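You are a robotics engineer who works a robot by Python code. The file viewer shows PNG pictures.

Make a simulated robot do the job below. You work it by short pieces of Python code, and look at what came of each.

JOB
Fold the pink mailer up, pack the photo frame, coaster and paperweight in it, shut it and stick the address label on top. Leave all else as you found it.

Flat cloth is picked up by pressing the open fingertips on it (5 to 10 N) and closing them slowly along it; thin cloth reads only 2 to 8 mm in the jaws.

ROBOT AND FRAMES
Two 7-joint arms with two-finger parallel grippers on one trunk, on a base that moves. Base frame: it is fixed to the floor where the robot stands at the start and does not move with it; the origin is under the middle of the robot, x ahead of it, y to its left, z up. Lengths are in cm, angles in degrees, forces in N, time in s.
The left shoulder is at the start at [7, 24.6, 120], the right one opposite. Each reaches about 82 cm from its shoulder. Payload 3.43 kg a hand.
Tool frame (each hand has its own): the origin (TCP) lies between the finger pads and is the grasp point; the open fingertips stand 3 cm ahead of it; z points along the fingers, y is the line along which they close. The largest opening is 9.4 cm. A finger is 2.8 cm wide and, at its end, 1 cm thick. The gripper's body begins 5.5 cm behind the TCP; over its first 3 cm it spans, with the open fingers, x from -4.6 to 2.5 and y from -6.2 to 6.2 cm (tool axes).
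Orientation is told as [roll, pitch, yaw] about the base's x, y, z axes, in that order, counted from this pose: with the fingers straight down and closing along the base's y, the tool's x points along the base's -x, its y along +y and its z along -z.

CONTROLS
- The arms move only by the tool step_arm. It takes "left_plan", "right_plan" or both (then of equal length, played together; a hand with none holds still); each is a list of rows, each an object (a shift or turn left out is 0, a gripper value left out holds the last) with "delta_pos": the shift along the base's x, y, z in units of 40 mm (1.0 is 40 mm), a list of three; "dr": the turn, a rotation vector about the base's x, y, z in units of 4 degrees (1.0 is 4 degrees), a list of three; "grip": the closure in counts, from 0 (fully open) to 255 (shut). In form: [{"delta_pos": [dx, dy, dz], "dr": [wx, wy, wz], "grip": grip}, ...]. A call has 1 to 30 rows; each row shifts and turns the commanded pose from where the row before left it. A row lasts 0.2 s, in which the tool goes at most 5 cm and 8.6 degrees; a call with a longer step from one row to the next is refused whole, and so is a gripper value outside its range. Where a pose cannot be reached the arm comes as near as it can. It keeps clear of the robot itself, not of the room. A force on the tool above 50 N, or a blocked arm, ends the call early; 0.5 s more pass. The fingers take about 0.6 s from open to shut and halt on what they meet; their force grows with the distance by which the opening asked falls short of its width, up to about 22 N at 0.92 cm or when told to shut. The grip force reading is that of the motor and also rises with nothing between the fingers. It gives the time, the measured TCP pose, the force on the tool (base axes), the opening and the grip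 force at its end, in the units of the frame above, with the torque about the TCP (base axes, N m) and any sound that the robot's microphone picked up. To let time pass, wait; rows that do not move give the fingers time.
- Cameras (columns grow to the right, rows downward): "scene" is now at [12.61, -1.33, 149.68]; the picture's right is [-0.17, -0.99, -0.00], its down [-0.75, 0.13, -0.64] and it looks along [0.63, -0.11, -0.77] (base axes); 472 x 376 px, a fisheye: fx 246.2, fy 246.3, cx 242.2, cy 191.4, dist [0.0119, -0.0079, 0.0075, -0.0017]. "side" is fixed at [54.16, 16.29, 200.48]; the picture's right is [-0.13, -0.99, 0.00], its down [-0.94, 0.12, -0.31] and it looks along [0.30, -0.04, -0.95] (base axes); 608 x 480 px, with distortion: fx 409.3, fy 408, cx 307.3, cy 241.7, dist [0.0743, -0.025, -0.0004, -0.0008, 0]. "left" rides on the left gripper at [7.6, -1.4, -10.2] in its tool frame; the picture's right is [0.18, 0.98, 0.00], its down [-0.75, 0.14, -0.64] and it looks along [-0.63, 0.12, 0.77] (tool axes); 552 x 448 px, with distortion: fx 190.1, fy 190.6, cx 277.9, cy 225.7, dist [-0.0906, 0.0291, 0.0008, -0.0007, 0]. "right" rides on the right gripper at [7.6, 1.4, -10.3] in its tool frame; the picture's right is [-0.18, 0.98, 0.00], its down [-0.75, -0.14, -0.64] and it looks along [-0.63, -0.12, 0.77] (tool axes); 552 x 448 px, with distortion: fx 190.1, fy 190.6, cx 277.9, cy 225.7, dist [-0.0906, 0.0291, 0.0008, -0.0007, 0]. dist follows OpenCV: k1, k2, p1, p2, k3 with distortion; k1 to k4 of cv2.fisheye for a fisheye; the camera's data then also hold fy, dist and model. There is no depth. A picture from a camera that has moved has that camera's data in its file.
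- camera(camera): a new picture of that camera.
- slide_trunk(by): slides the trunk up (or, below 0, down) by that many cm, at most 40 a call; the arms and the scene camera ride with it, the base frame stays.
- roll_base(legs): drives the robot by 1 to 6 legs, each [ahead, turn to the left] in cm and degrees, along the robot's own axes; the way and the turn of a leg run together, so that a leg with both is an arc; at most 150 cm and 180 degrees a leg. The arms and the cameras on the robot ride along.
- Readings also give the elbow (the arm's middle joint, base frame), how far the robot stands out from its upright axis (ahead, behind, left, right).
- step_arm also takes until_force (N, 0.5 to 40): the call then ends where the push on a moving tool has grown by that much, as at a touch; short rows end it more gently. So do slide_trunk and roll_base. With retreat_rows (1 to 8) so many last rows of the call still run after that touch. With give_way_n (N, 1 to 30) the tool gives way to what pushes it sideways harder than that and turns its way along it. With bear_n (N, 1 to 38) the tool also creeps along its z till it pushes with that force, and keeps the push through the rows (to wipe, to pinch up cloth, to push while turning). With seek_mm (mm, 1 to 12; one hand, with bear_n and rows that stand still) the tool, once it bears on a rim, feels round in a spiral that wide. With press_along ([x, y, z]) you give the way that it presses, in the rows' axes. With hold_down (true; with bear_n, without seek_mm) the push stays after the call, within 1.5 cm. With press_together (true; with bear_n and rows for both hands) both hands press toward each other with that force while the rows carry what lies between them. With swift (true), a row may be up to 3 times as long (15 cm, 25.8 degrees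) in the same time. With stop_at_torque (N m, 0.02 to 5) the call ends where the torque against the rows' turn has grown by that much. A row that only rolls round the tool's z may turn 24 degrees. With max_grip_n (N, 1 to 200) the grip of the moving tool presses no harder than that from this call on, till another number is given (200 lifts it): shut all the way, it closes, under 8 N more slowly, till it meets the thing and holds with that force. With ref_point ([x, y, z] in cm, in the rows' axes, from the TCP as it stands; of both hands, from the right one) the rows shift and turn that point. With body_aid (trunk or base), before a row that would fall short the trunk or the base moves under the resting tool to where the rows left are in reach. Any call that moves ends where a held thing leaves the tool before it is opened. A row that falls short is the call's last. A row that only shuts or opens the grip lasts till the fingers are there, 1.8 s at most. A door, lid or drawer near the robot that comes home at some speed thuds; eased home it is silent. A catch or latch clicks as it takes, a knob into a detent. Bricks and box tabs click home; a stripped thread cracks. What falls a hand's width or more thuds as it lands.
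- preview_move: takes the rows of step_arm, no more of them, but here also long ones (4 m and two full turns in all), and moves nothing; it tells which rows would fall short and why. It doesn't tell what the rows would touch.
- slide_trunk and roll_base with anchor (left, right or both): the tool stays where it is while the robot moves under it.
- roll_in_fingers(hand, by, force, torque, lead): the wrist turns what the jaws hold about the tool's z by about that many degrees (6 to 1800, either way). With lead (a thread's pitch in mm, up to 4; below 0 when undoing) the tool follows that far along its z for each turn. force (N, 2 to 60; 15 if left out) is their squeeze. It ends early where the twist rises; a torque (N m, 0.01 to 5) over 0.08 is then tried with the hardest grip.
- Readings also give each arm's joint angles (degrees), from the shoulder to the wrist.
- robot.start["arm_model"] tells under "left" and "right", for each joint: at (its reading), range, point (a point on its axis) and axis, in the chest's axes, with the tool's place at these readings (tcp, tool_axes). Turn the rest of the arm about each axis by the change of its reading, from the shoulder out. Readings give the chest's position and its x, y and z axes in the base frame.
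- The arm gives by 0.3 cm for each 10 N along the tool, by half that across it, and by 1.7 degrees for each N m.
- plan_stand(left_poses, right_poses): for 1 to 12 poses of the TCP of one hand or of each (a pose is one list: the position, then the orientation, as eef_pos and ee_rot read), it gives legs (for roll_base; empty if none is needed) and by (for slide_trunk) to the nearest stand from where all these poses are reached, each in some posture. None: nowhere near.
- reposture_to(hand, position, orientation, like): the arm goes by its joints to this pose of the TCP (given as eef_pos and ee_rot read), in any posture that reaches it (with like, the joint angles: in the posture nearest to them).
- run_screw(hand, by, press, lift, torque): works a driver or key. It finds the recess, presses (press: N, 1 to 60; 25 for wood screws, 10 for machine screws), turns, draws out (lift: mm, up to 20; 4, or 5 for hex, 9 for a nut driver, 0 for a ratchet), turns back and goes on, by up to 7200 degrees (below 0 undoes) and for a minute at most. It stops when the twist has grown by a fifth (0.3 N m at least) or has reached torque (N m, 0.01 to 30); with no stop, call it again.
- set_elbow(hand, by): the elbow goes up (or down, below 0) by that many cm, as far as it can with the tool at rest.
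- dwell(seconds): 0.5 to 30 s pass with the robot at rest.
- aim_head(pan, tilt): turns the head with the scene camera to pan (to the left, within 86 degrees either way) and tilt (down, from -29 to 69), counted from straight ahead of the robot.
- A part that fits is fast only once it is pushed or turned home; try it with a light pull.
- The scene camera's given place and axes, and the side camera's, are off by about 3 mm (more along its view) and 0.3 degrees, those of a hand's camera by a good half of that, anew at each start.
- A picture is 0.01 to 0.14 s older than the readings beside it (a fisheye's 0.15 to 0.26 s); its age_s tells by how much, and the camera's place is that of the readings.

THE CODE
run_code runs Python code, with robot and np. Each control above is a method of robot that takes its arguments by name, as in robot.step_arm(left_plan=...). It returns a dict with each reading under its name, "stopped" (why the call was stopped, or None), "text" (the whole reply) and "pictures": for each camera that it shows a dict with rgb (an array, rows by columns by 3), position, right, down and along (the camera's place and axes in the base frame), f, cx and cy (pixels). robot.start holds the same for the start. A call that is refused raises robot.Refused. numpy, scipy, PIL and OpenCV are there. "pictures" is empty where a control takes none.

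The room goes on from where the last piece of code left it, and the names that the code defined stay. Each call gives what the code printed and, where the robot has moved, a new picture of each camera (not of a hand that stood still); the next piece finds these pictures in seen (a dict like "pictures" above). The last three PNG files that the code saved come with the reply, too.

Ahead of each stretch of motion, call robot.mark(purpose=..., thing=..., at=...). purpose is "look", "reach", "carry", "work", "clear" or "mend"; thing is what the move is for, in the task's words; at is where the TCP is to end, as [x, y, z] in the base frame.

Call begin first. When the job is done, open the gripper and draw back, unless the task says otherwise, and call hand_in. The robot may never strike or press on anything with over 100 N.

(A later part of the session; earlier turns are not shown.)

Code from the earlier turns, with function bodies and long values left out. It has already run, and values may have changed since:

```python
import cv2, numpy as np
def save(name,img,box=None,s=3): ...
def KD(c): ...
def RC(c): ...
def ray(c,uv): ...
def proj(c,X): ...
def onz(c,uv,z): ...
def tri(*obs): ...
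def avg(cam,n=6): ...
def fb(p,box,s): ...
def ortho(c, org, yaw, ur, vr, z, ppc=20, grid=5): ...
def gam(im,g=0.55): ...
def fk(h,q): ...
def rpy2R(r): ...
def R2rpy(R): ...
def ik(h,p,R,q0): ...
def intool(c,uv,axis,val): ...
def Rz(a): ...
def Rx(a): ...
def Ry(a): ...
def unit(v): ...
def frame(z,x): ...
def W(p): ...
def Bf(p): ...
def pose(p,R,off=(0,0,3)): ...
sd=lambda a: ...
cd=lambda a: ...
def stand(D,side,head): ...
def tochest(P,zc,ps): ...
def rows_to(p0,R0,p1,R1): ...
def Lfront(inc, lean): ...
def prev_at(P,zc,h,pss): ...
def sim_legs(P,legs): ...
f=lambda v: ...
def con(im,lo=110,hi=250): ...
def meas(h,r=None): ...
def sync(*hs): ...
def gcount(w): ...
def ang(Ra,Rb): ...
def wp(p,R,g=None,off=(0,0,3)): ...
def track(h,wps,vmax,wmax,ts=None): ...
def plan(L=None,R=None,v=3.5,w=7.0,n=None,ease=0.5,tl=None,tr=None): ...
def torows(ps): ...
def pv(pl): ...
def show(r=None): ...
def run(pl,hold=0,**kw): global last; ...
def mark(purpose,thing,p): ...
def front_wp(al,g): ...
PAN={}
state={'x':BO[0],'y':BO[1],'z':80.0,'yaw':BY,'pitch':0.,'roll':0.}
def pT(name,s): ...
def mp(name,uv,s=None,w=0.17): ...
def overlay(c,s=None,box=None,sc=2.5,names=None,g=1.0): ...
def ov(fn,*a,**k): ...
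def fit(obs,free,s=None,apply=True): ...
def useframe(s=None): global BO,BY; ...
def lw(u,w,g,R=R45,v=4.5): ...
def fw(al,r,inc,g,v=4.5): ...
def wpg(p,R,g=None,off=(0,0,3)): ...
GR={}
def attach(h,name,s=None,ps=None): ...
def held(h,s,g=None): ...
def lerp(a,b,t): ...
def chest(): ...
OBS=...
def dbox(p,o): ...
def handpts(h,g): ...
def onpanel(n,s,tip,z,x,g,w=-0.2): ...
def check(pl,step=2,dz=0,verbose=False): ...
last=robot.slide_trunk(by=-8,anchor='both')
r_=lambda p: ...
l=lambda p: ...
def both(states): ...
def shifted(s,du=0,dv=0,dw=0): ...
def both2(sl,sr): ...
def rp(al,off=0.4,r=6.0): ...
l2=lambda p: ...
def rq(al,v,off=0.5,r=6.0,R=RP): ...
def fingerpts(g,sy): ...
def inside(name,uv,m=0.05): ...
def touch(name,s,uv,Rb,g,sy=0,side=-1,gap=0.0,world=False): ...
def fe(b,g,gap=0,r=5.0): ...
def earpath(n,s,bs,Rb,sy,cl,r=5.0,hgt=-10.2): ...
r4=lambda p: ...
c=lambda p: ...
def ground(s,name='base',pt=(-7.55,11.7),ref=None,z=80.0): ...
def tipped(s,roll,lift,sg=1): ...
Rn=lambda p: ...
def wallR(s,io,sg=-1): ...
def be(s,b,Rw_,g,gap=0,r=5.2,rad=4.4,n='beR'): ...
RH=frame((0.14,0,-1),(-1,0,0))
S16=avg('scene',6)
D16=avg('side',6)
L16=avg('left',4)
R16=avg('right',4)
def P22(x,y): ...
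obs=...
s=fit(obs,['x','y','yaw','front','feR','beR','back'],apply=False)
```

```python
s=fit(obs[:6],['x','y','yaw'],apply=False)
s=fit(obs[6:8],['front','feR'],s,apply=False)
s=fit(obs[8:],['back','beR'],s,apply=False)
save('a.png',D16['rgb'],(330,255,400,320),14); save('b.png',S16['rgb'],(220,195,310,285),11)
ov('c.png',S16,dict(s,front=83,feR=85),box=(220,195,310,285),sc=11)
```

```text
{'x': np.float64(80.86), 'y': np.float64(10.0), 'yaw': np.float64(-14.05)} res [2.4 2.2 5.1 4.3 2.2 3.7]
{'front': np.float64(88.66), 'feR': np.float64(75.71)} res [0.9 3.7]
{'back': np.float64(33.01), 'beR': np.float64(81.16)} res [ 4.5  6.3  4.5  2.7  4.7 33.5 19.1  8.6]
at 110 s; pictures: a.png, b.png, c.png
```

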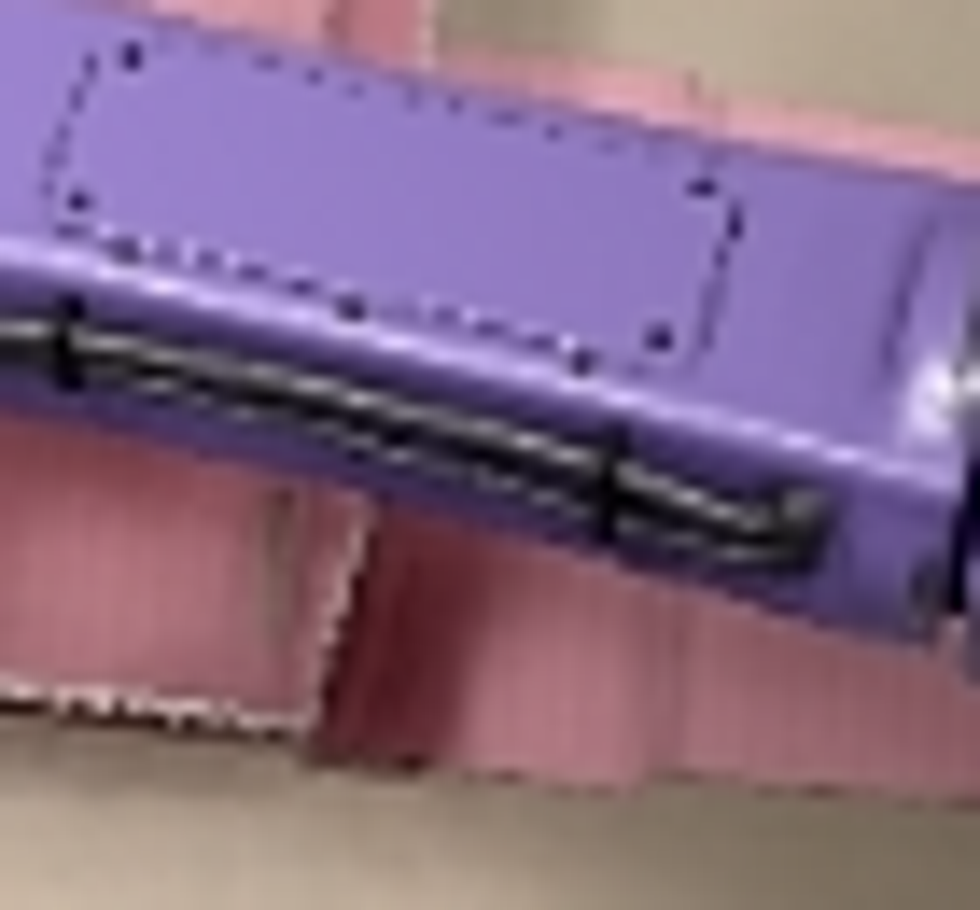

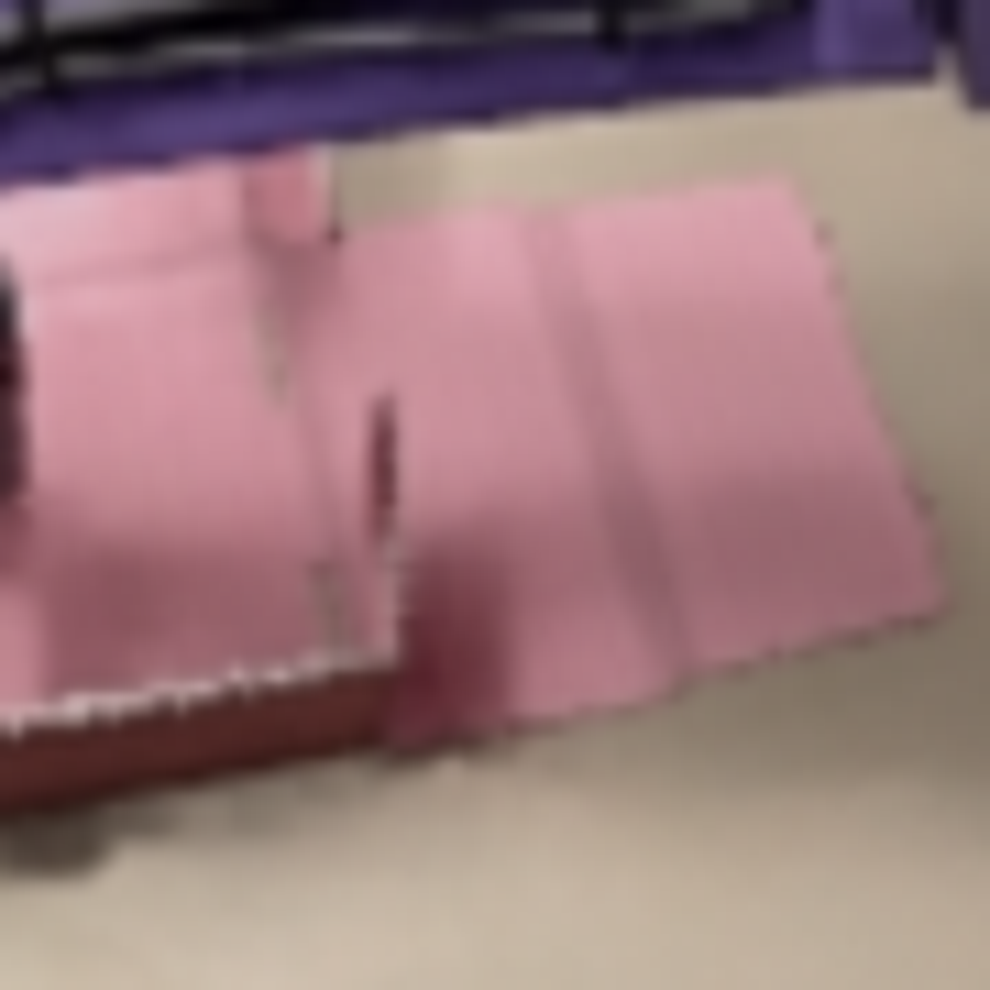

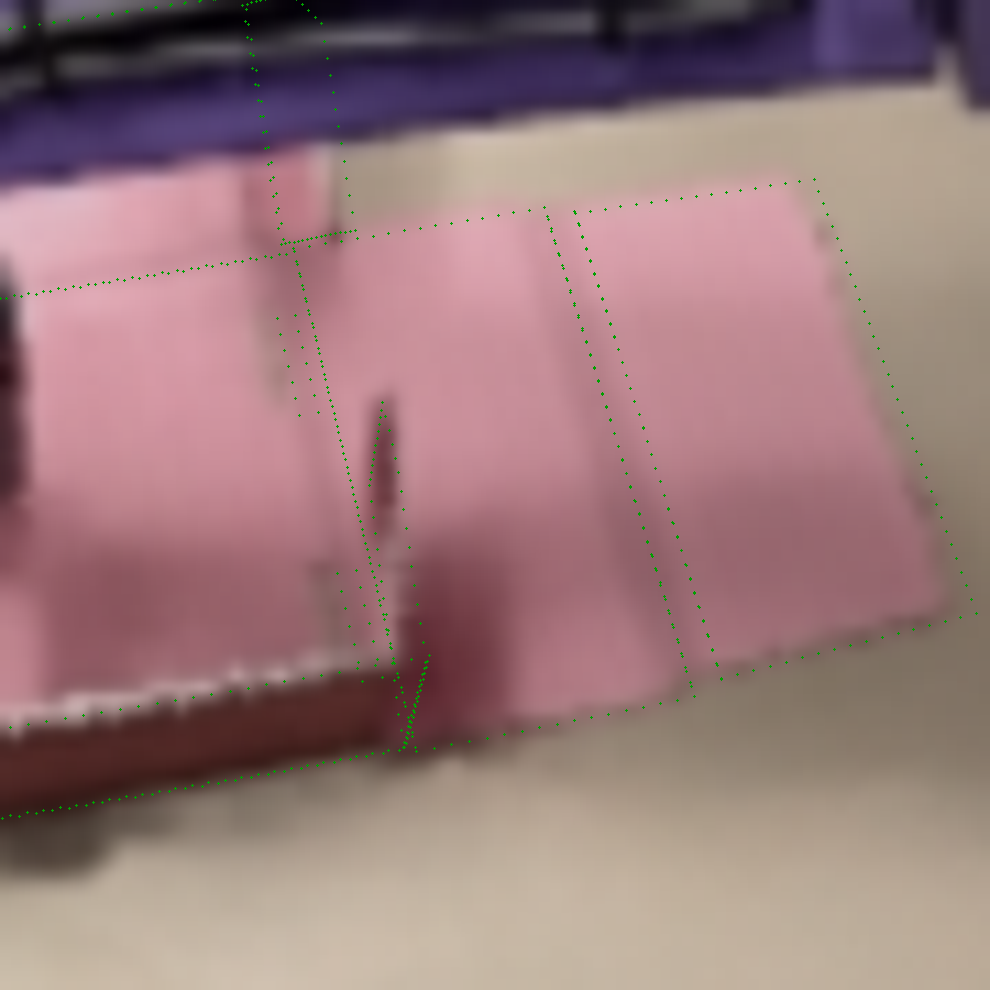

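```python
state.update(x=80.88,y=10.02,yaw=-14.2,z=80.1,front=85,feR=80,beR=81,back=34.5,lid=10.5); useframe()
sync(); attach('left','lid'); print(GR['left'][1], GR['left'][2].round(3)); s0=dict(state)
show()
ss=[dict(s0,back=b,lid=l) for b,l in ((45,10.5),(60,10),(75,9),(90,7))]
pl=plan(L=[held('left',s) for s in ss],v=2.0,w=4.0)
check(pl,verbose=True); pv(pl)
print(RH.round(3))
```

```text
[20.7  11.9   0.25] [[-1.   -0.01  0.03]
 [-0.03  0.03 -1.  ]
 [ 0.01 -1.   -0.03]]
t 110.0 stopped: None []
  l tip [17.7   8.9   8.58] z [ 0.04 -1.   -0.  ] x [-0.71 -0.03 -0.7 ] F [ 0.27  0.17 -0.1 ] T [-0.09  0.01  0.08] w 0.63 gf 21.7 dev 0.00 0.0 q [ 76.  27.  64.  40.  53. -94. -47.]
  r tip [1.09 1.94 2.27] z [ 0.14 -0.   -0.99] x [-0.99 -0.   -0.14] F [ 1.   -0.26  0.5 ] T [-0.02 -0.01 -0.02] w 9.0 gf 0.0 dev 0.00 0.0 q [ 87.  13.  79.  93. -74. -93. 109.]
  >> right joints allow a turn about the tool's z of: [100.0, -280.0]
    [ 75.  27.  64.  39.  53. -94. -47.] 0.0 tab 1.6
    [ 78.  31.  64.  46.  51. -90. -55.] 0.0 tab 1.9
    [ 80.  36.  64.  56.  48. -86. -66.] 0.0 tab 2.2
    [ 82.  41.  65.  65.  45. -81. -78.] 0.0 tab 2.5
    [ 83.  46.  65.  73.  42. -77. -90.] 0.0 tab 2.6
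    [  83.   50.   66.   80.   40.  -74. -101.] 0.0 tab 2.6
    [  83.   54.   67.   85.   38.  -71. -109.] 0.0 tab 2.5
    [  83.   55.   67.   87.   37.  -71. -112.] 0.0 tab 2.5
left ikerr 0.0 q [  83.   55.   67.   87.   37.  -71. -112.] q4 39.0 87.0 {'table': 1.6, 'card': 6.2, 'tray': 1.0, 'coaster': 2.4}
preview(13 rows): every row is in reach
[[-0.99  0.    0.14]
 [ 0.    1.    0.  ]
 [-0.14  0.   -0.99]]
at 110 s; pictures: scene, side
```

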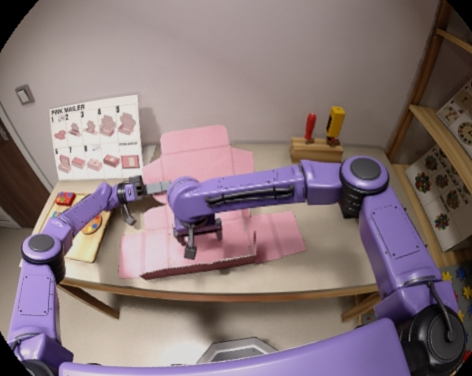

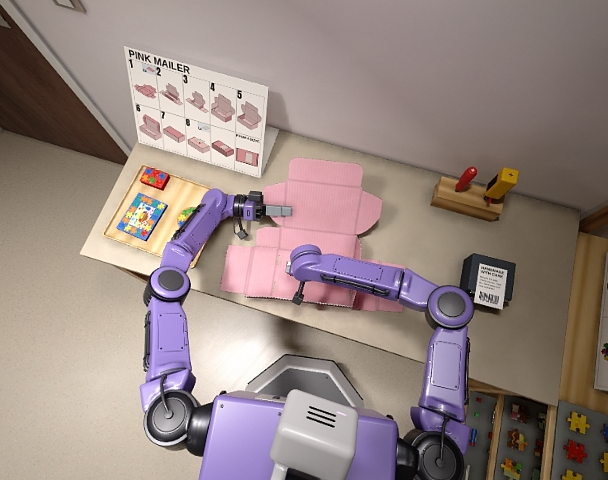

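```python
w=wp((1.1,1.95,0.7),RH,9.0); mark('work','hold the mailer floor down',w[0])
run(plan(R=[w],v=0.8),hold=3,bear_n=9,hold_down=True); sync('right')
ss=[dict(s0,back=b,lid=l) for b,l in ((45,10.5),(60,9.5),(75,7),(90,4))]
pl=plan(L=[held('left',s) for s in ss],v=1.6,w=3.5)
mark('work','fold the back wall of the mailer up',pl['left'][-1][0])
run(pl,hold=2)
```

```text
t 111.2 stopped: None []
  l tip [17.51  8.9   8.58] z [ 0.04 -1.   -0.  ] x [-0.71 -0.03 -0.7 ] F [1.43 1.29 1.8 ] T [-0.04  0.03  0.02] w 0.63 gf 21.9 dev 0.20 0.1 q [ 76.  27.  64.  40.  53. -94. -47.]
  r tip [1.01 1.89 0.47] z [ 0.14  0.   -0.99] x [-0.99 -0.   -0.14] F [ 0.56 -0.99 11.1 ] T [-0.    0.09 -0.03] w 9.01 gf 0.0 dev 0.25 0.2 q [ 86.  12.  78.  92. -76. -90. 108.]
  >> right joints allow a turn about the tool's z of: [90.0, -280.0]
t 114.5 stopped: None []
  l tip [ 6.93  8.84 13.14] z [ 0.02 -1.    0.02] x [ 0.06 -0.02 -1.  ] F [ 3.51  2.02 -3.4 ] T [-0.09 -0.23  0.  ] w 0.68 gf 22.6 dev 0.28 0.3 q [  84.   54.   66.   86.   38.  -71. -110.]
  r tip [1.17 2.05 0.49] z [ 0.13  0.   -0.99] x [-0.99 -0.01 -0.13] F [-2.42 -1.44  8.1 ] T [-0.03  0.16  0.14] w 9.02 gf 0.0 dev 0.23 0.5 q [ 86.  12.  78.  92. -75. -90. 108.]
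  >> left joints allow a turn about the tool's z of: [70.0, -290.0]
at 115 s; pictures: scene, right, left, side
```

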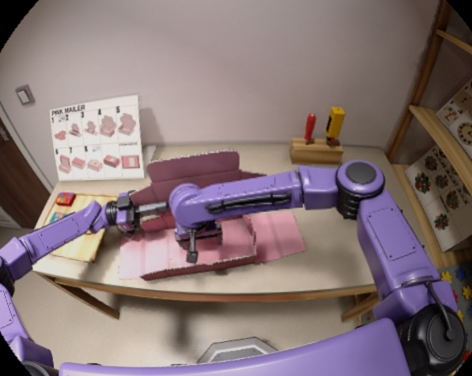

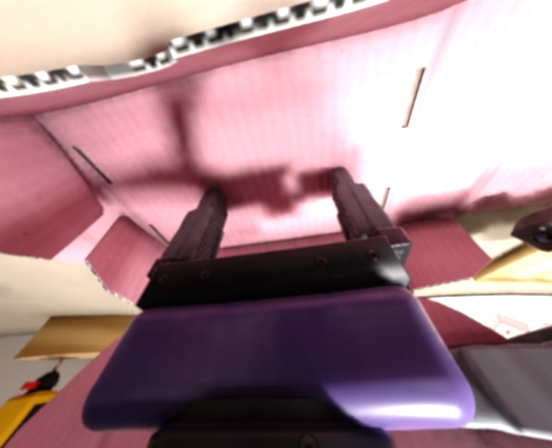

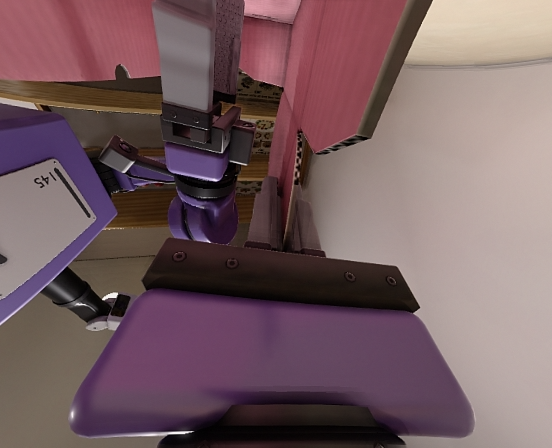

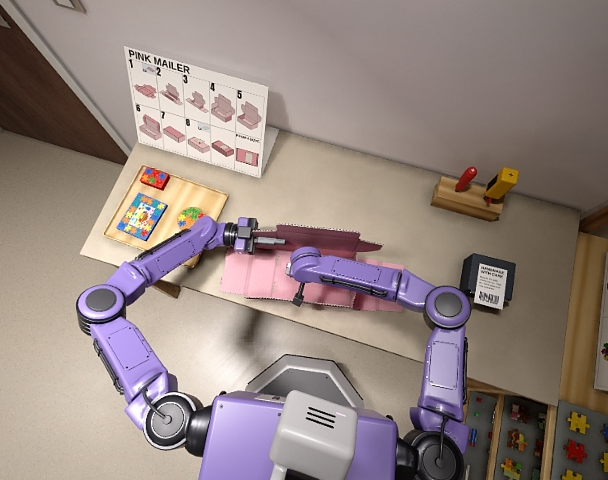

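```python
S17=avg('scene',8); D17=avg('side',8); L17=avg('left',4); R17=avg('right',4)
s=dict(s0,back=90,lid=4)
ov('a.png',R17,s,sc=2.2); ov('b.png',L17,s,sc=2.2); ov('c.png',S17,s,box=(100,130,330,300),sc=5)
```

```text
at 115 s; pictures: a.png, b.png, c.png
```

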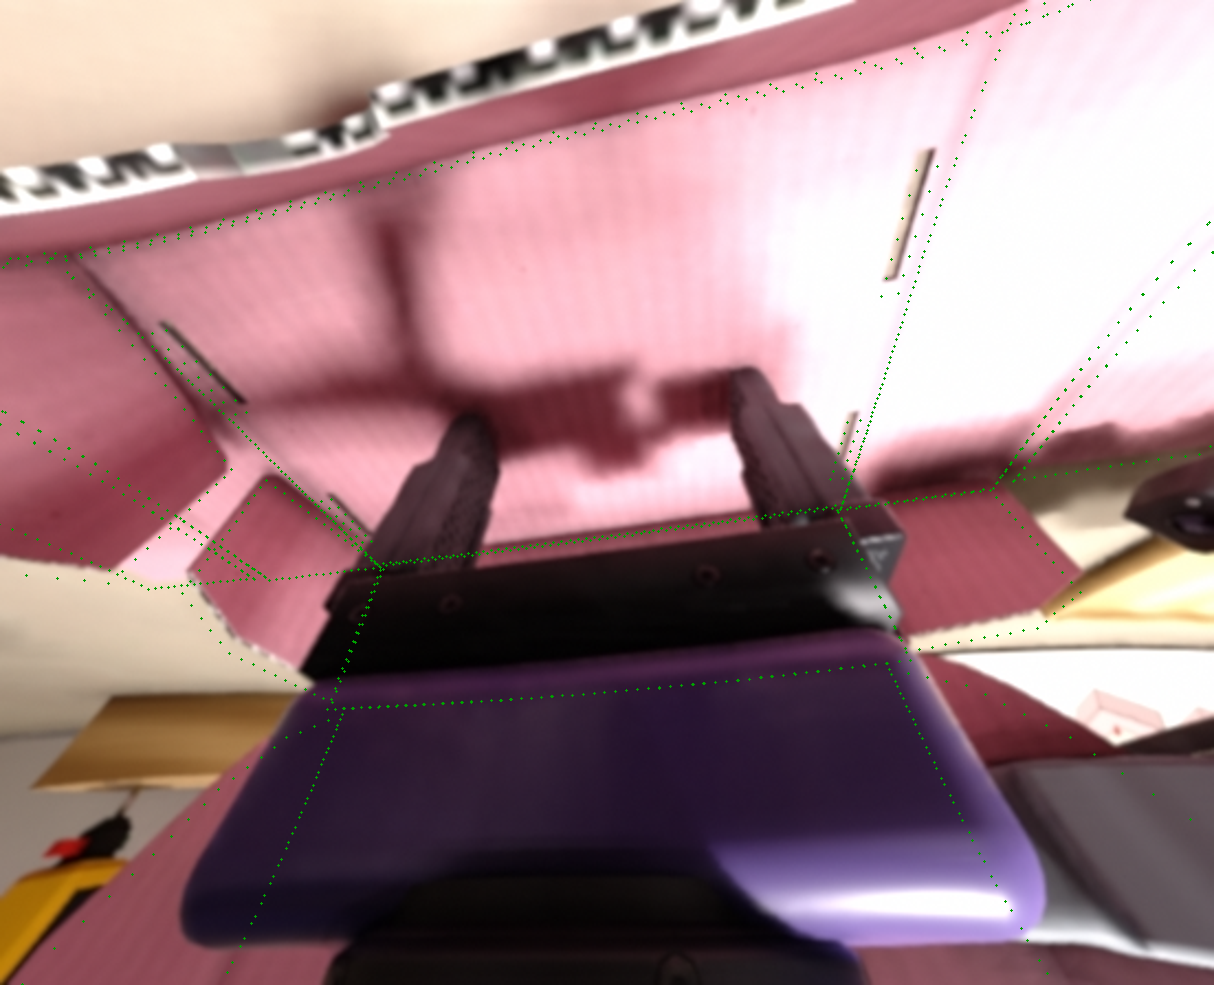

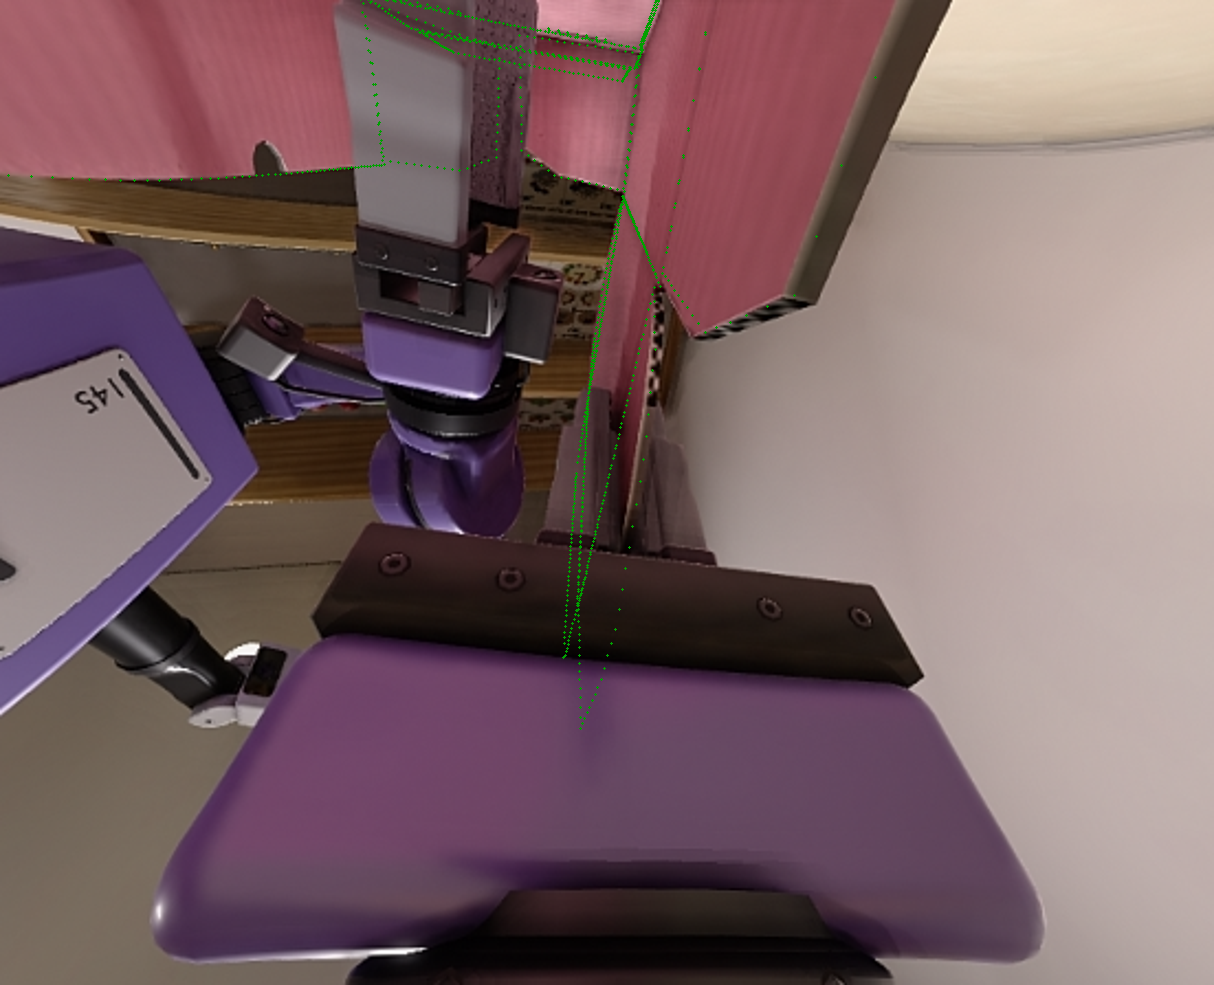

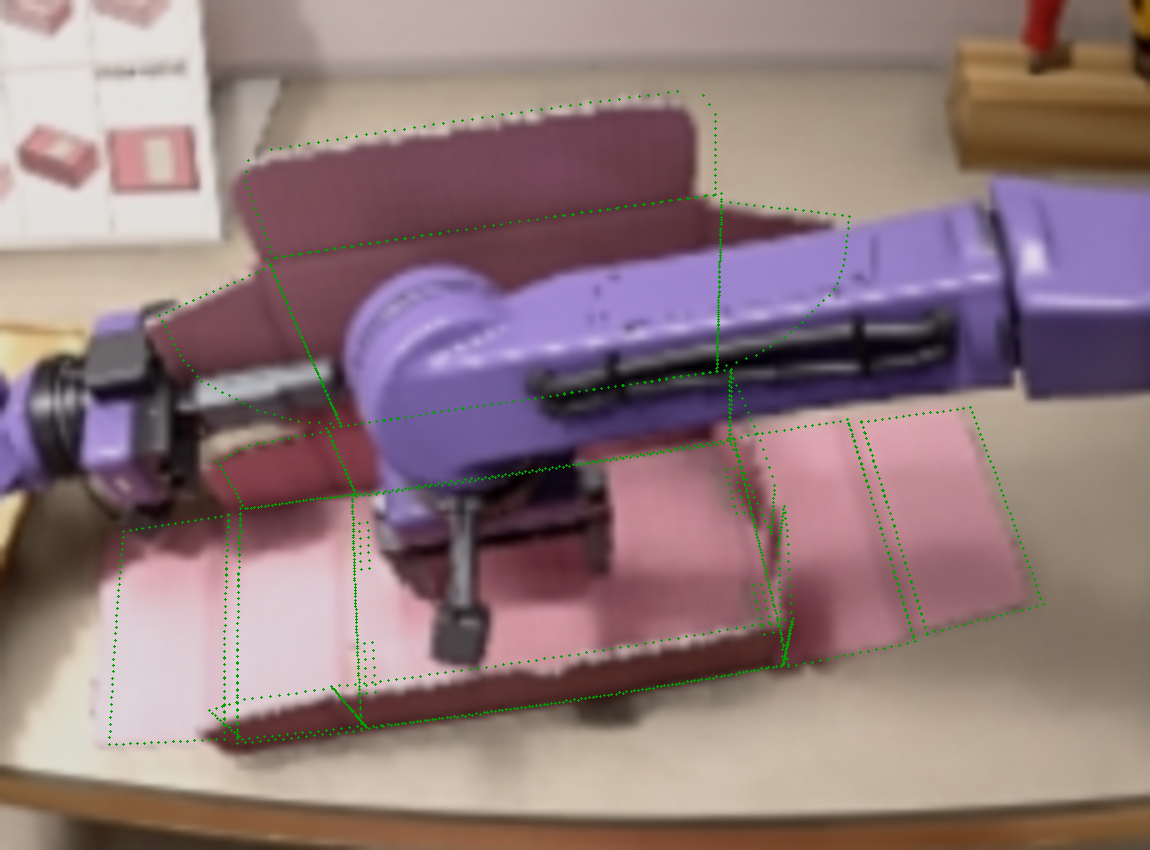

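```python
def d2(x,y): return ((x+.5)/2-.5,(y+.5)/2-.5)
for p in ((1160,420),(1115,810)): print('table right edge',onz(D16,d2(*p),80),Bf(onz(D16,d2(*p),80)))
state.update(back=90,lid=4,beR=82,feR=80,front=85,z=80.05)
sUp=dict(state); sD=dict(state,back=84,lid=7,z=79.9)
def tip2(s,roll,lift):
    p=-np.degrees(np.arcsin(lift/15.1)); t=dict(s,roll=-roll,pitch=p,back=s['back']+p,z=80.05); return ground(t,pt=(-7.55,26.7),ref=dict(s,z=80.05))
sT=tip2(sD,2.0,3.5)
print('flap edge',Bf(mp('inR',[(0,-27),(2.5,-27),(7,-27)],sT,0)), 'L',Bf(held('left',sT)[0]))
def RB(b): return Rx(b)@RH
Rw=[wp((0.6,1.0,6.5),RB(0),7),wp((0.3,-7,11.5),RB(8),3),wp((1.2,-20,12),RB(28),0.3),wp((2.5,-29.5,5.5),RB(43),0.3),wp((2.5,-29.2,1.6),RB(45),0.3)]
pl=plan(R=Rw,v=3.0); check(pl,verbose=True); pv(pl)
def elbows(pl,h,step=3):
    cp,cR=chest(); q=np.array(last[h+'_joint angles'])
    for p,R,g in pl[h][::step]+[pl[h][-1]]:
        q,e,a=ik(h,(p-cp)@cR,cR.T@R,q); J=fk(h,q)[2]@cR.T+cp; print('  elbow',J[3].round(0),Bf(J[3]).round(0),'wrist',Bf(J[5]).round(0))
elbows(pl,'right')
```

```text
table right edge [[ 91.97 -73.44  80.  ]] [[ 31.23 -78.19   0.  ]]
table right edge [[ 38.41 -49.    80.  ]] [[-26.69 -67.64   0.  ]]
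flap edge [[ -0.64 -26.97   3.62]
 [  1.79 -26.97   4.2 ]
 [  6.17 -26.97   5.25]] L [ 7.5  12.35 17.24]
    [ 86.  12.  77.  92. -76. -90. 109.] 0.0 tab 0.3
    [ 91.  14.  79.  96. -70. -94. 110.] 0.0 tab 4.5
    [ 94.  21.  82. 102. -66. -95. 110.] 0.0 tab 8.4
    [ 95.  37.  86. 113. -65. -92. 103.] 0.0 tab 11.0
    [ 89.  56.  90. 119. -65. -83.  86.] 0.0 tab 11.0
    [ 85.  71.  93. 117. -56. -75.  65.] 0.0 tab 11.3
    [ 78.  79.  93. 109. -45. -70.  42.] 0.0 tab 8.6
    [ 72.  79.  92. 101. -35. -66.  24.] 0.0 tab 4.5
    [ 67.  76.  91.  97. -33. -62.  17.] 0.0 tab 0.6
    [ 67.  76.  91.  97. -33. -62.  17.] 0.0 tab 0.6
right ikerr 0.0 q [ 67.  76.  91.  97. -33. -62.  17.] q4 92.0 119.0 {'table': 0.3, 'disp': 0.8}
preview(16 rows): every row is in reach
  elbow [ 63. -16. 110.] [-10. -30.  30.] wrist [-2.  2. 22.]
  elbow [ 63. -18. 114.] [-11. -31.  34.] wrist [-2.  1. 29.]
  elbow [ 56. -27. 115.] [-15. -41.  35.] wrist [ -3. -10.  33.]
  elbow [ 45. -33. 112.] [-24. -51.  32.] wrist [ -2. -26.  32.]
  elbow [ 37. -35. 111.] [-31. -54.  31.] wrist [ -1. -40.  27.]
  elbow [ 38. -34. 110.] [-31. -54.  30.] wrist [ -1. -45.  19.]
  elbow [ 38. -34. 109.] [-31. -53.  29.] wrist [ -1. -45.  17.]
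at 115 s; pictures: scene, side
```

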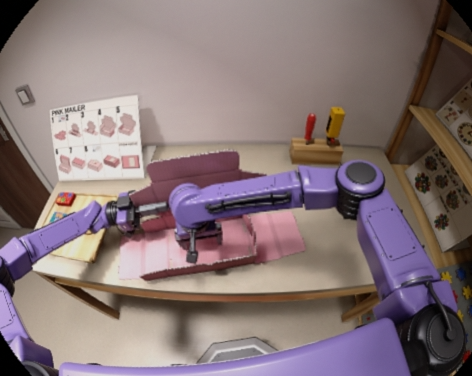

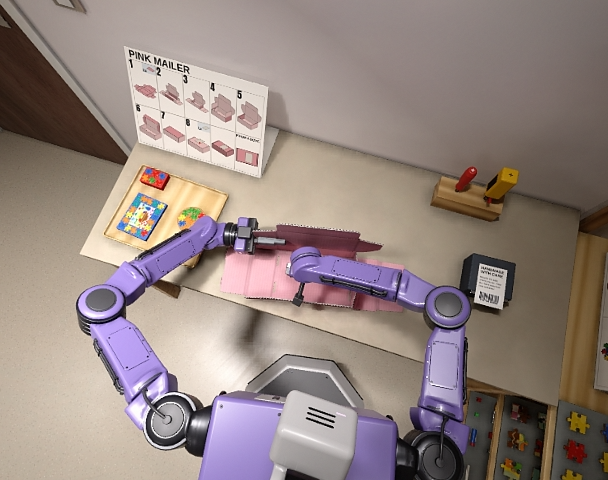

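```python
sR=dict(sUp,back=85,lid=7,z=79.95)
mark('work','ease the back wall of the mailer',held('left',sR)[0])
run(plan(L=[held('left',sR)],v=0.6,w=2))
Rw=[wp((0.6,1.0,6.5),RB(0),7),wp((0.3,-7,11.5),RB(8),3),wp((1.2,-20,12),RB(28),0.3),wp((2.3,-29.0,6.5),RB(42),0.3),wp((2.5,-29.3,3.0),RB(45),0.3)]
Lw=[held('left',sR),held('left',lerp(sR,sT,0.5)),held('left',sT)]
pl=plan(L=Lw,R=Rw,v=3.0,tl=[0.42,0.68,0.94])
check(pl)
mark('reach','right side flap of the mailer',pl['right'][-1][0])
run(pl,hold=2)
S18=avg('scene',5); D18=avg('side',4); L18=avg('left',3); R18=avg('right',4)
ov('a.png',R18,sT,sc=2.2); ov('b.png',L18,sT,sc=2.2); ov('c.png',S18,sT,box=(100,130,350,300),sc=4.8)
```

```text
t 115.6 stopped: None []
  l tip [ 7.95  8.85 13.08] z [ 0.02 -1.    0.02] x [ 0.03 -0.02 -1.  ] F [ 1.79  2.31 -2.3 ] T [-0.02 -0.14  0.03] w 0.66 gf 21.5 dev 0.17 0.6 q [  84.   52.   66.   83.   39.  -73. -107.]
  r tip [1.21 2.03 0.47] z [ 0.14  0.   -0.99] x [-0.99 -0.01 -0.14] F [-1.62 -2.99  7.6 ] T [-0.06  0.16  0.06] w 9.02 gf 0.0 dev 0.24 0.2 q [ 86.  12.  78.  92. -76. -90. 108.]
  >> left joints allow a turn about the tool's z of: [70.0, -290.0]
Traceback (most recent call last):
  File "code63", line 6, in <module>
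    pl=plan(L=Lw,R=Rw,v=3.0,tl=[0.42,0.68,0.94])
  File "code10", line 31, in plan
    ps=[f(t) for t in s]; out[h]=ps
        ~^^^
  File "code10", line 22, in <lambda>
    return (lambda t:(fp(t),sl(np.clip(t,0,1)).as_matrix(),float(np.interp(t,T,G)))),n
                            ~~^^^^^^^^^^^^^^^^
ValueError: Interpolation times must be within the range [0.0, 0.94], both inclusive.
at 116 s; pictures: scene, left, side
```

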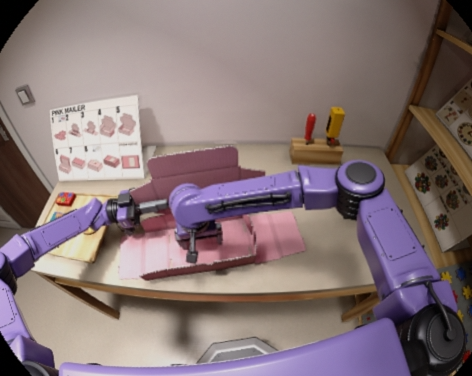

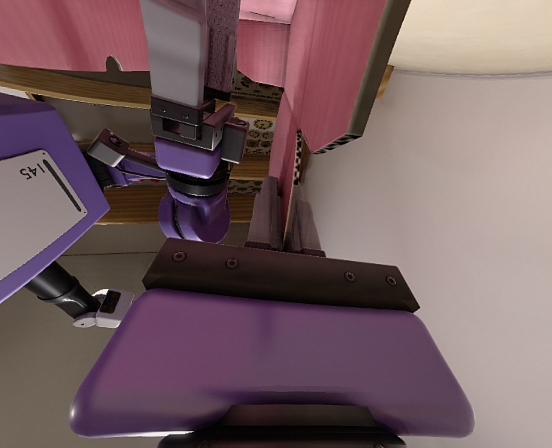

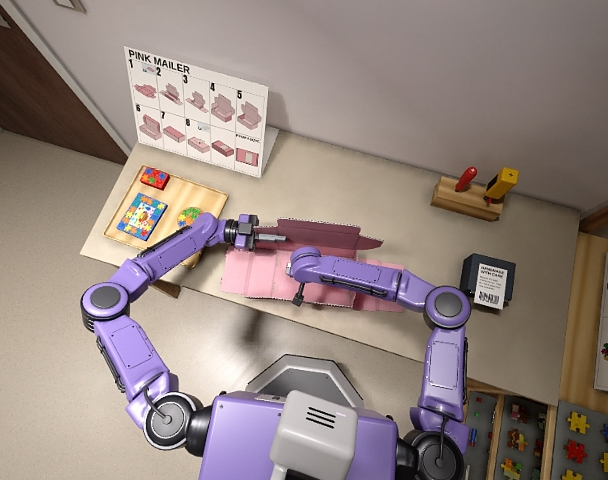

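```python
pl=plan(L=Lw,R=Rw,v=3.0,tl=[0.42,0.7,1.0])
check(pl)
mark('reach','right side flap of the mailer',pl['right'][-1][0])
run(pl,hold=2)
S18=avg('scene',5); D18=avg('side',4); L18=avg('left',3); R18=avg('right',4)
ov('a.png',R18,sT,sc=2.2); ov('b.png',L18,sT,sc=2.2); ov('c.png',S18,sT,box=(100,130,350,300),sc=4.8)
```

```text
left ikerr 0.0 q [  87.   55.   66.   87.   39.  -72. -102.] q4 83.0 87.0 {'table': 2.4, 'tray': 5.4, 'coaster': 5.4}
right ikerr 0.0 q [ 69.  77.  91.  98. -33. -63.  19.] q4 92.0 119.0 {'table': 0.3, 'disp': 1.2}
t 119.4 stopped: None []
  l tip [ 7.53  9.2  17.16] z [ 0.01 -1.    0.06] x [ 0.01 -0.06 -1.  ] F [-0.34 -0.7  -0.4 ] T [0.15 0.07 0.01] w 0.66 gf 22.2 dev 0.31 0.3 q [  88.   56.   66.   88.   39.  -72. -102.]
  r tip [  2.51 -29.37   2.48] z [ 0.14  0.7  -0.7 ] x [-0.99  0.1  -0.09] F [-0.44  0.92 -0.1 ] T [-0.03  0.    0.  ] w 0.37 gf 0.0 dev 0.54 0.4 q [ 71.  77.  88.  98. -32. -63.  18.]
  >> left joints allow a turn about the tool's z of: [80.0, -280.0]
  >> right joints allow a turn about the tool's z of: [160.0, -190.0]
at 119 s; pictures: scene, right, left, side, a.png, b.png, c.png
```

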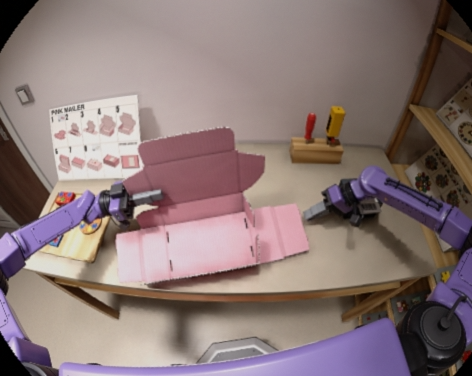

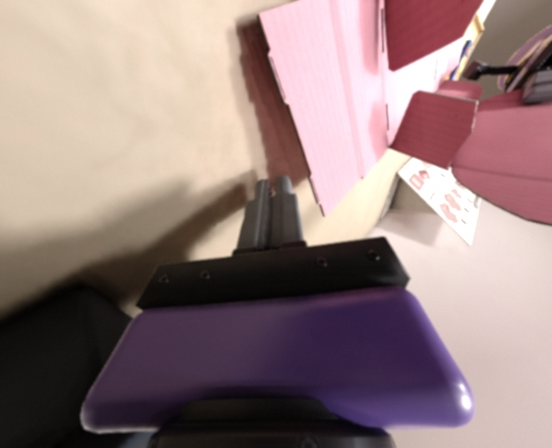

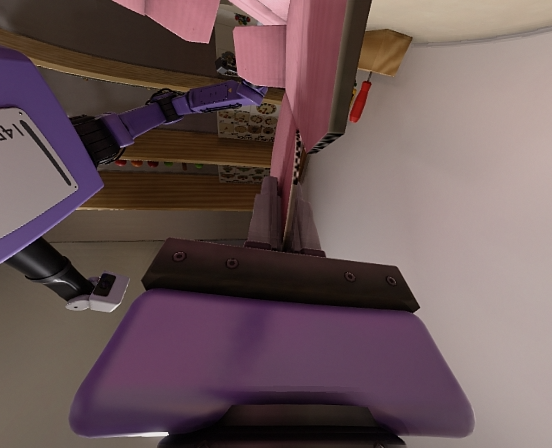

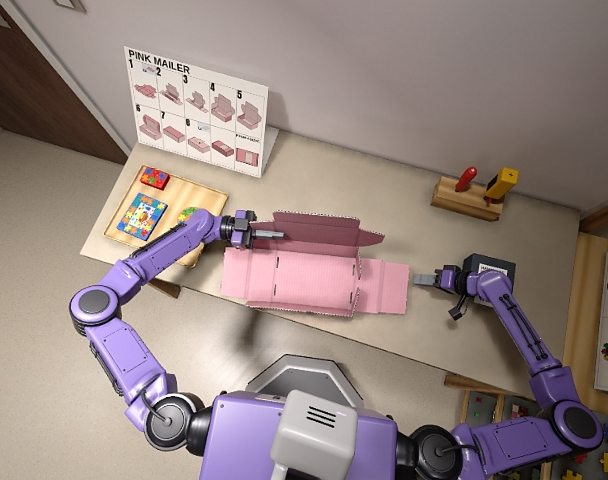

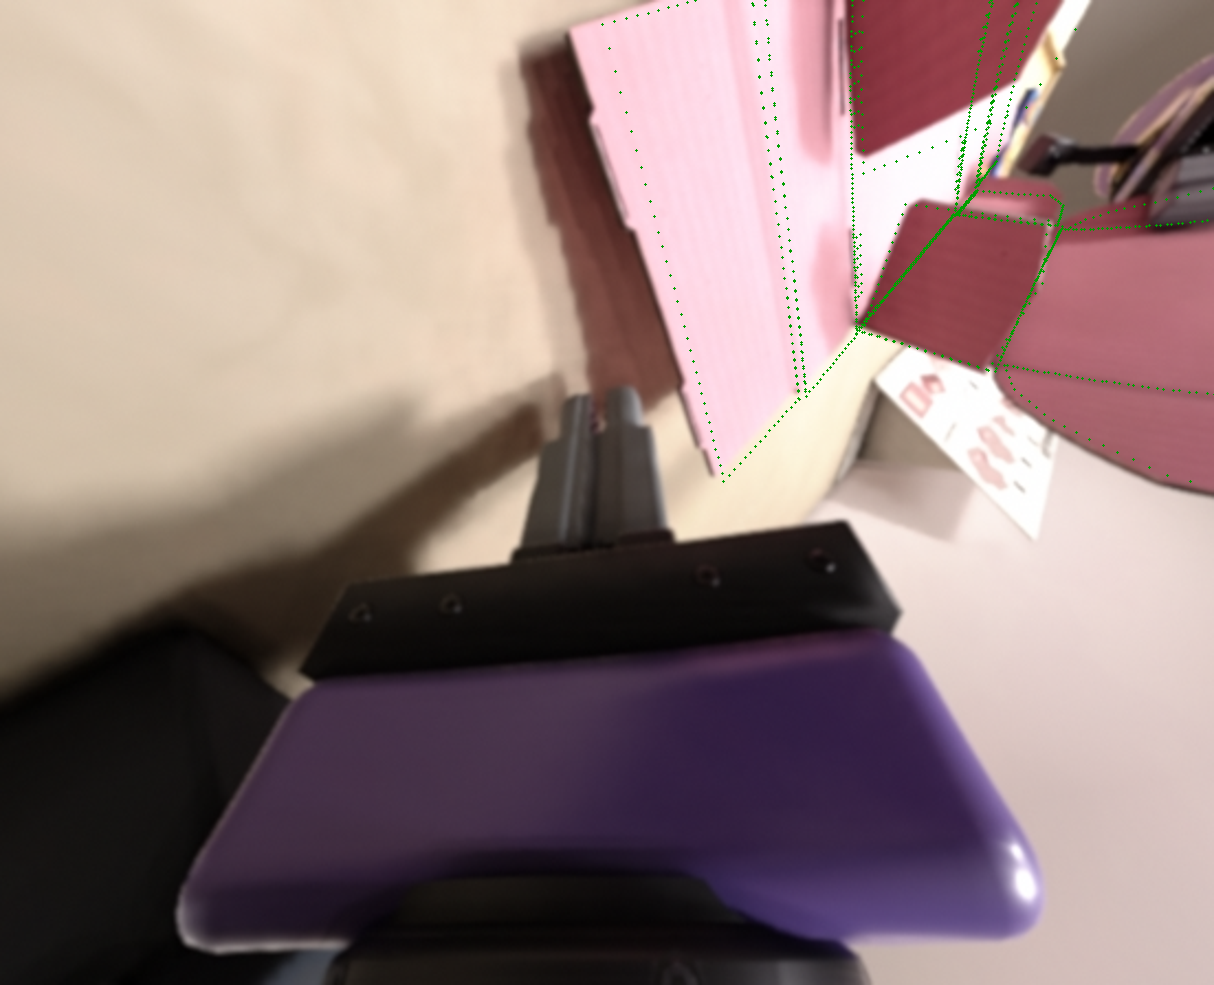

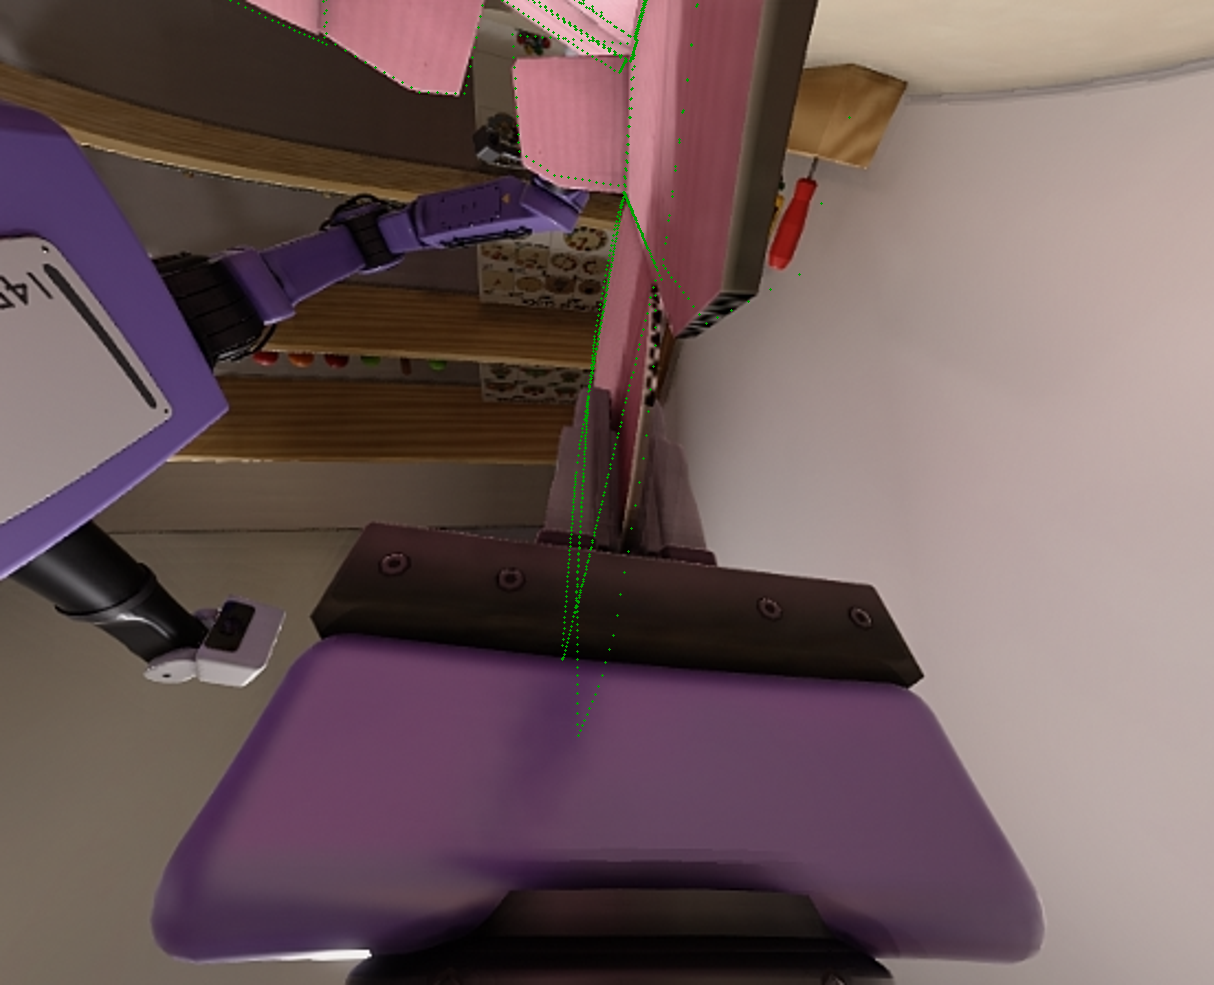

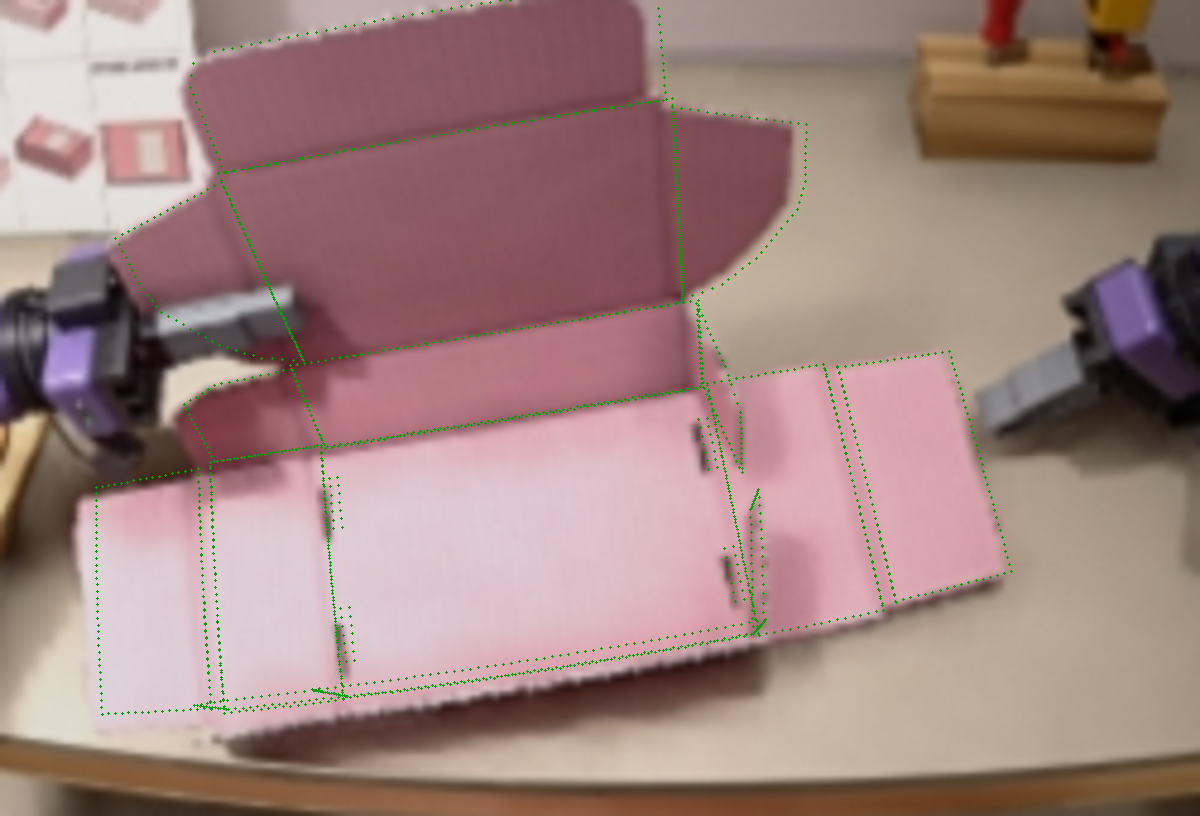

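```python
obs=[(R18,'inR',(-7.05,-26.7),P22(571,35)),(R18,'inR',(7.05,-26.7),P22(721,474)),(R18,'base',(7.55,-11.6),P22(859,326)),(R18,'topR',(7.4,-19.25),P22(803,395)),
(R18,'feR',(-7.85,-18.5),P22(860,157)),(R18,'feR',(-13.1,-18.5),P22(1018,79)),(R18,'beR',(7.85,-18.5),P22(912,201)),(R18,'beR',(13.1,-18.5),P22(1040,217)),(R18,'beR',(14.55,-11.45),P22(988,371)),
(L18,'beR',(7.85,-18.5),P22(515,59)),(L18,'beR',(13.1,-18.5),P22(524,164)),(L18,'beR',(14.55,-11.45),P22(622,193)),(L18,'feR',(-13.1,-18.5),P22(461,95)),(L18,'feR',(-14.55,-11.45),P22(322,34)),(L18,'beL',(13.1,18.5),P22(741,292)),(L18,'beL',(14.25,16.2),P22(676,336))]
sF=fit(obs,['x','y','z','roll','pitch','yaw','front','feR','beR','back'],sT,apply=False)
print({k:round(float(sT[k]),2) for k in ['x','y','z','roll','pitch','yaw','front','feR','beR','back']})
print('edge',Bf(mp('inR',[(-7,-26.7),(1,-26.7),(2.5,-27),(4,-27),(7,-26.7)],sF,0)))
print('front corners',Bf(mp('base',[(-7.55,-11.7),(-7.55,11.7),(-7.05,26.7),(7.55,11.7),(7.55,-11.7)],sF,0)))
last=robot.camera(camera='right'); 
print([k for k in last]); 
```

```text
{'x': np.float64(80.14), 'y': np.float64(10.11), 'z': np.float64(82.75), 'roll': np.float64(-1.64), 'pitch': np.float64(-14.13), 'yaw': np.float64(-13.47), 'front': np.float64(83.95), 'feR': np.float64(62.93), 'beR': np.float64(80.35), 'back': np.float64(67.5)} res [9.2 3.5 1.6 0.3 7.2 1.9 1.2 8.1 0.5 7.1 3.4 3.2 3.1 1.9 1.4 2.1]
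{'x': 80.48, 'y': 10.14, 'z': 82.71, 'roll': -2.0, 'pitch': -13.4, 'yaw': -14.2, 'front': 85.0, 'feR': 80.0, 'beR': 82.0, 'back': 70.6}
edge [[ -7.37 -26.87   1.79]
 [  0.38 -26.77   3.74]
 [  1.84 -27.05   4.11]
 [  3.3  -27.03   4.48]
 [  6.2  -26.69   5.2 ]]
front corners [[ -7.99 -11.88   1.24]
 [ -8.13  11.51   0.58]
 [ -7.73  26.51   0.29]
 [  6.51  11.7    4.27]
 [  6.65 -11.69   4.92]]
['stopped', 'text', 'taken', 'pictures']
at 119 s; pictures: none, as the robot has not moved
```

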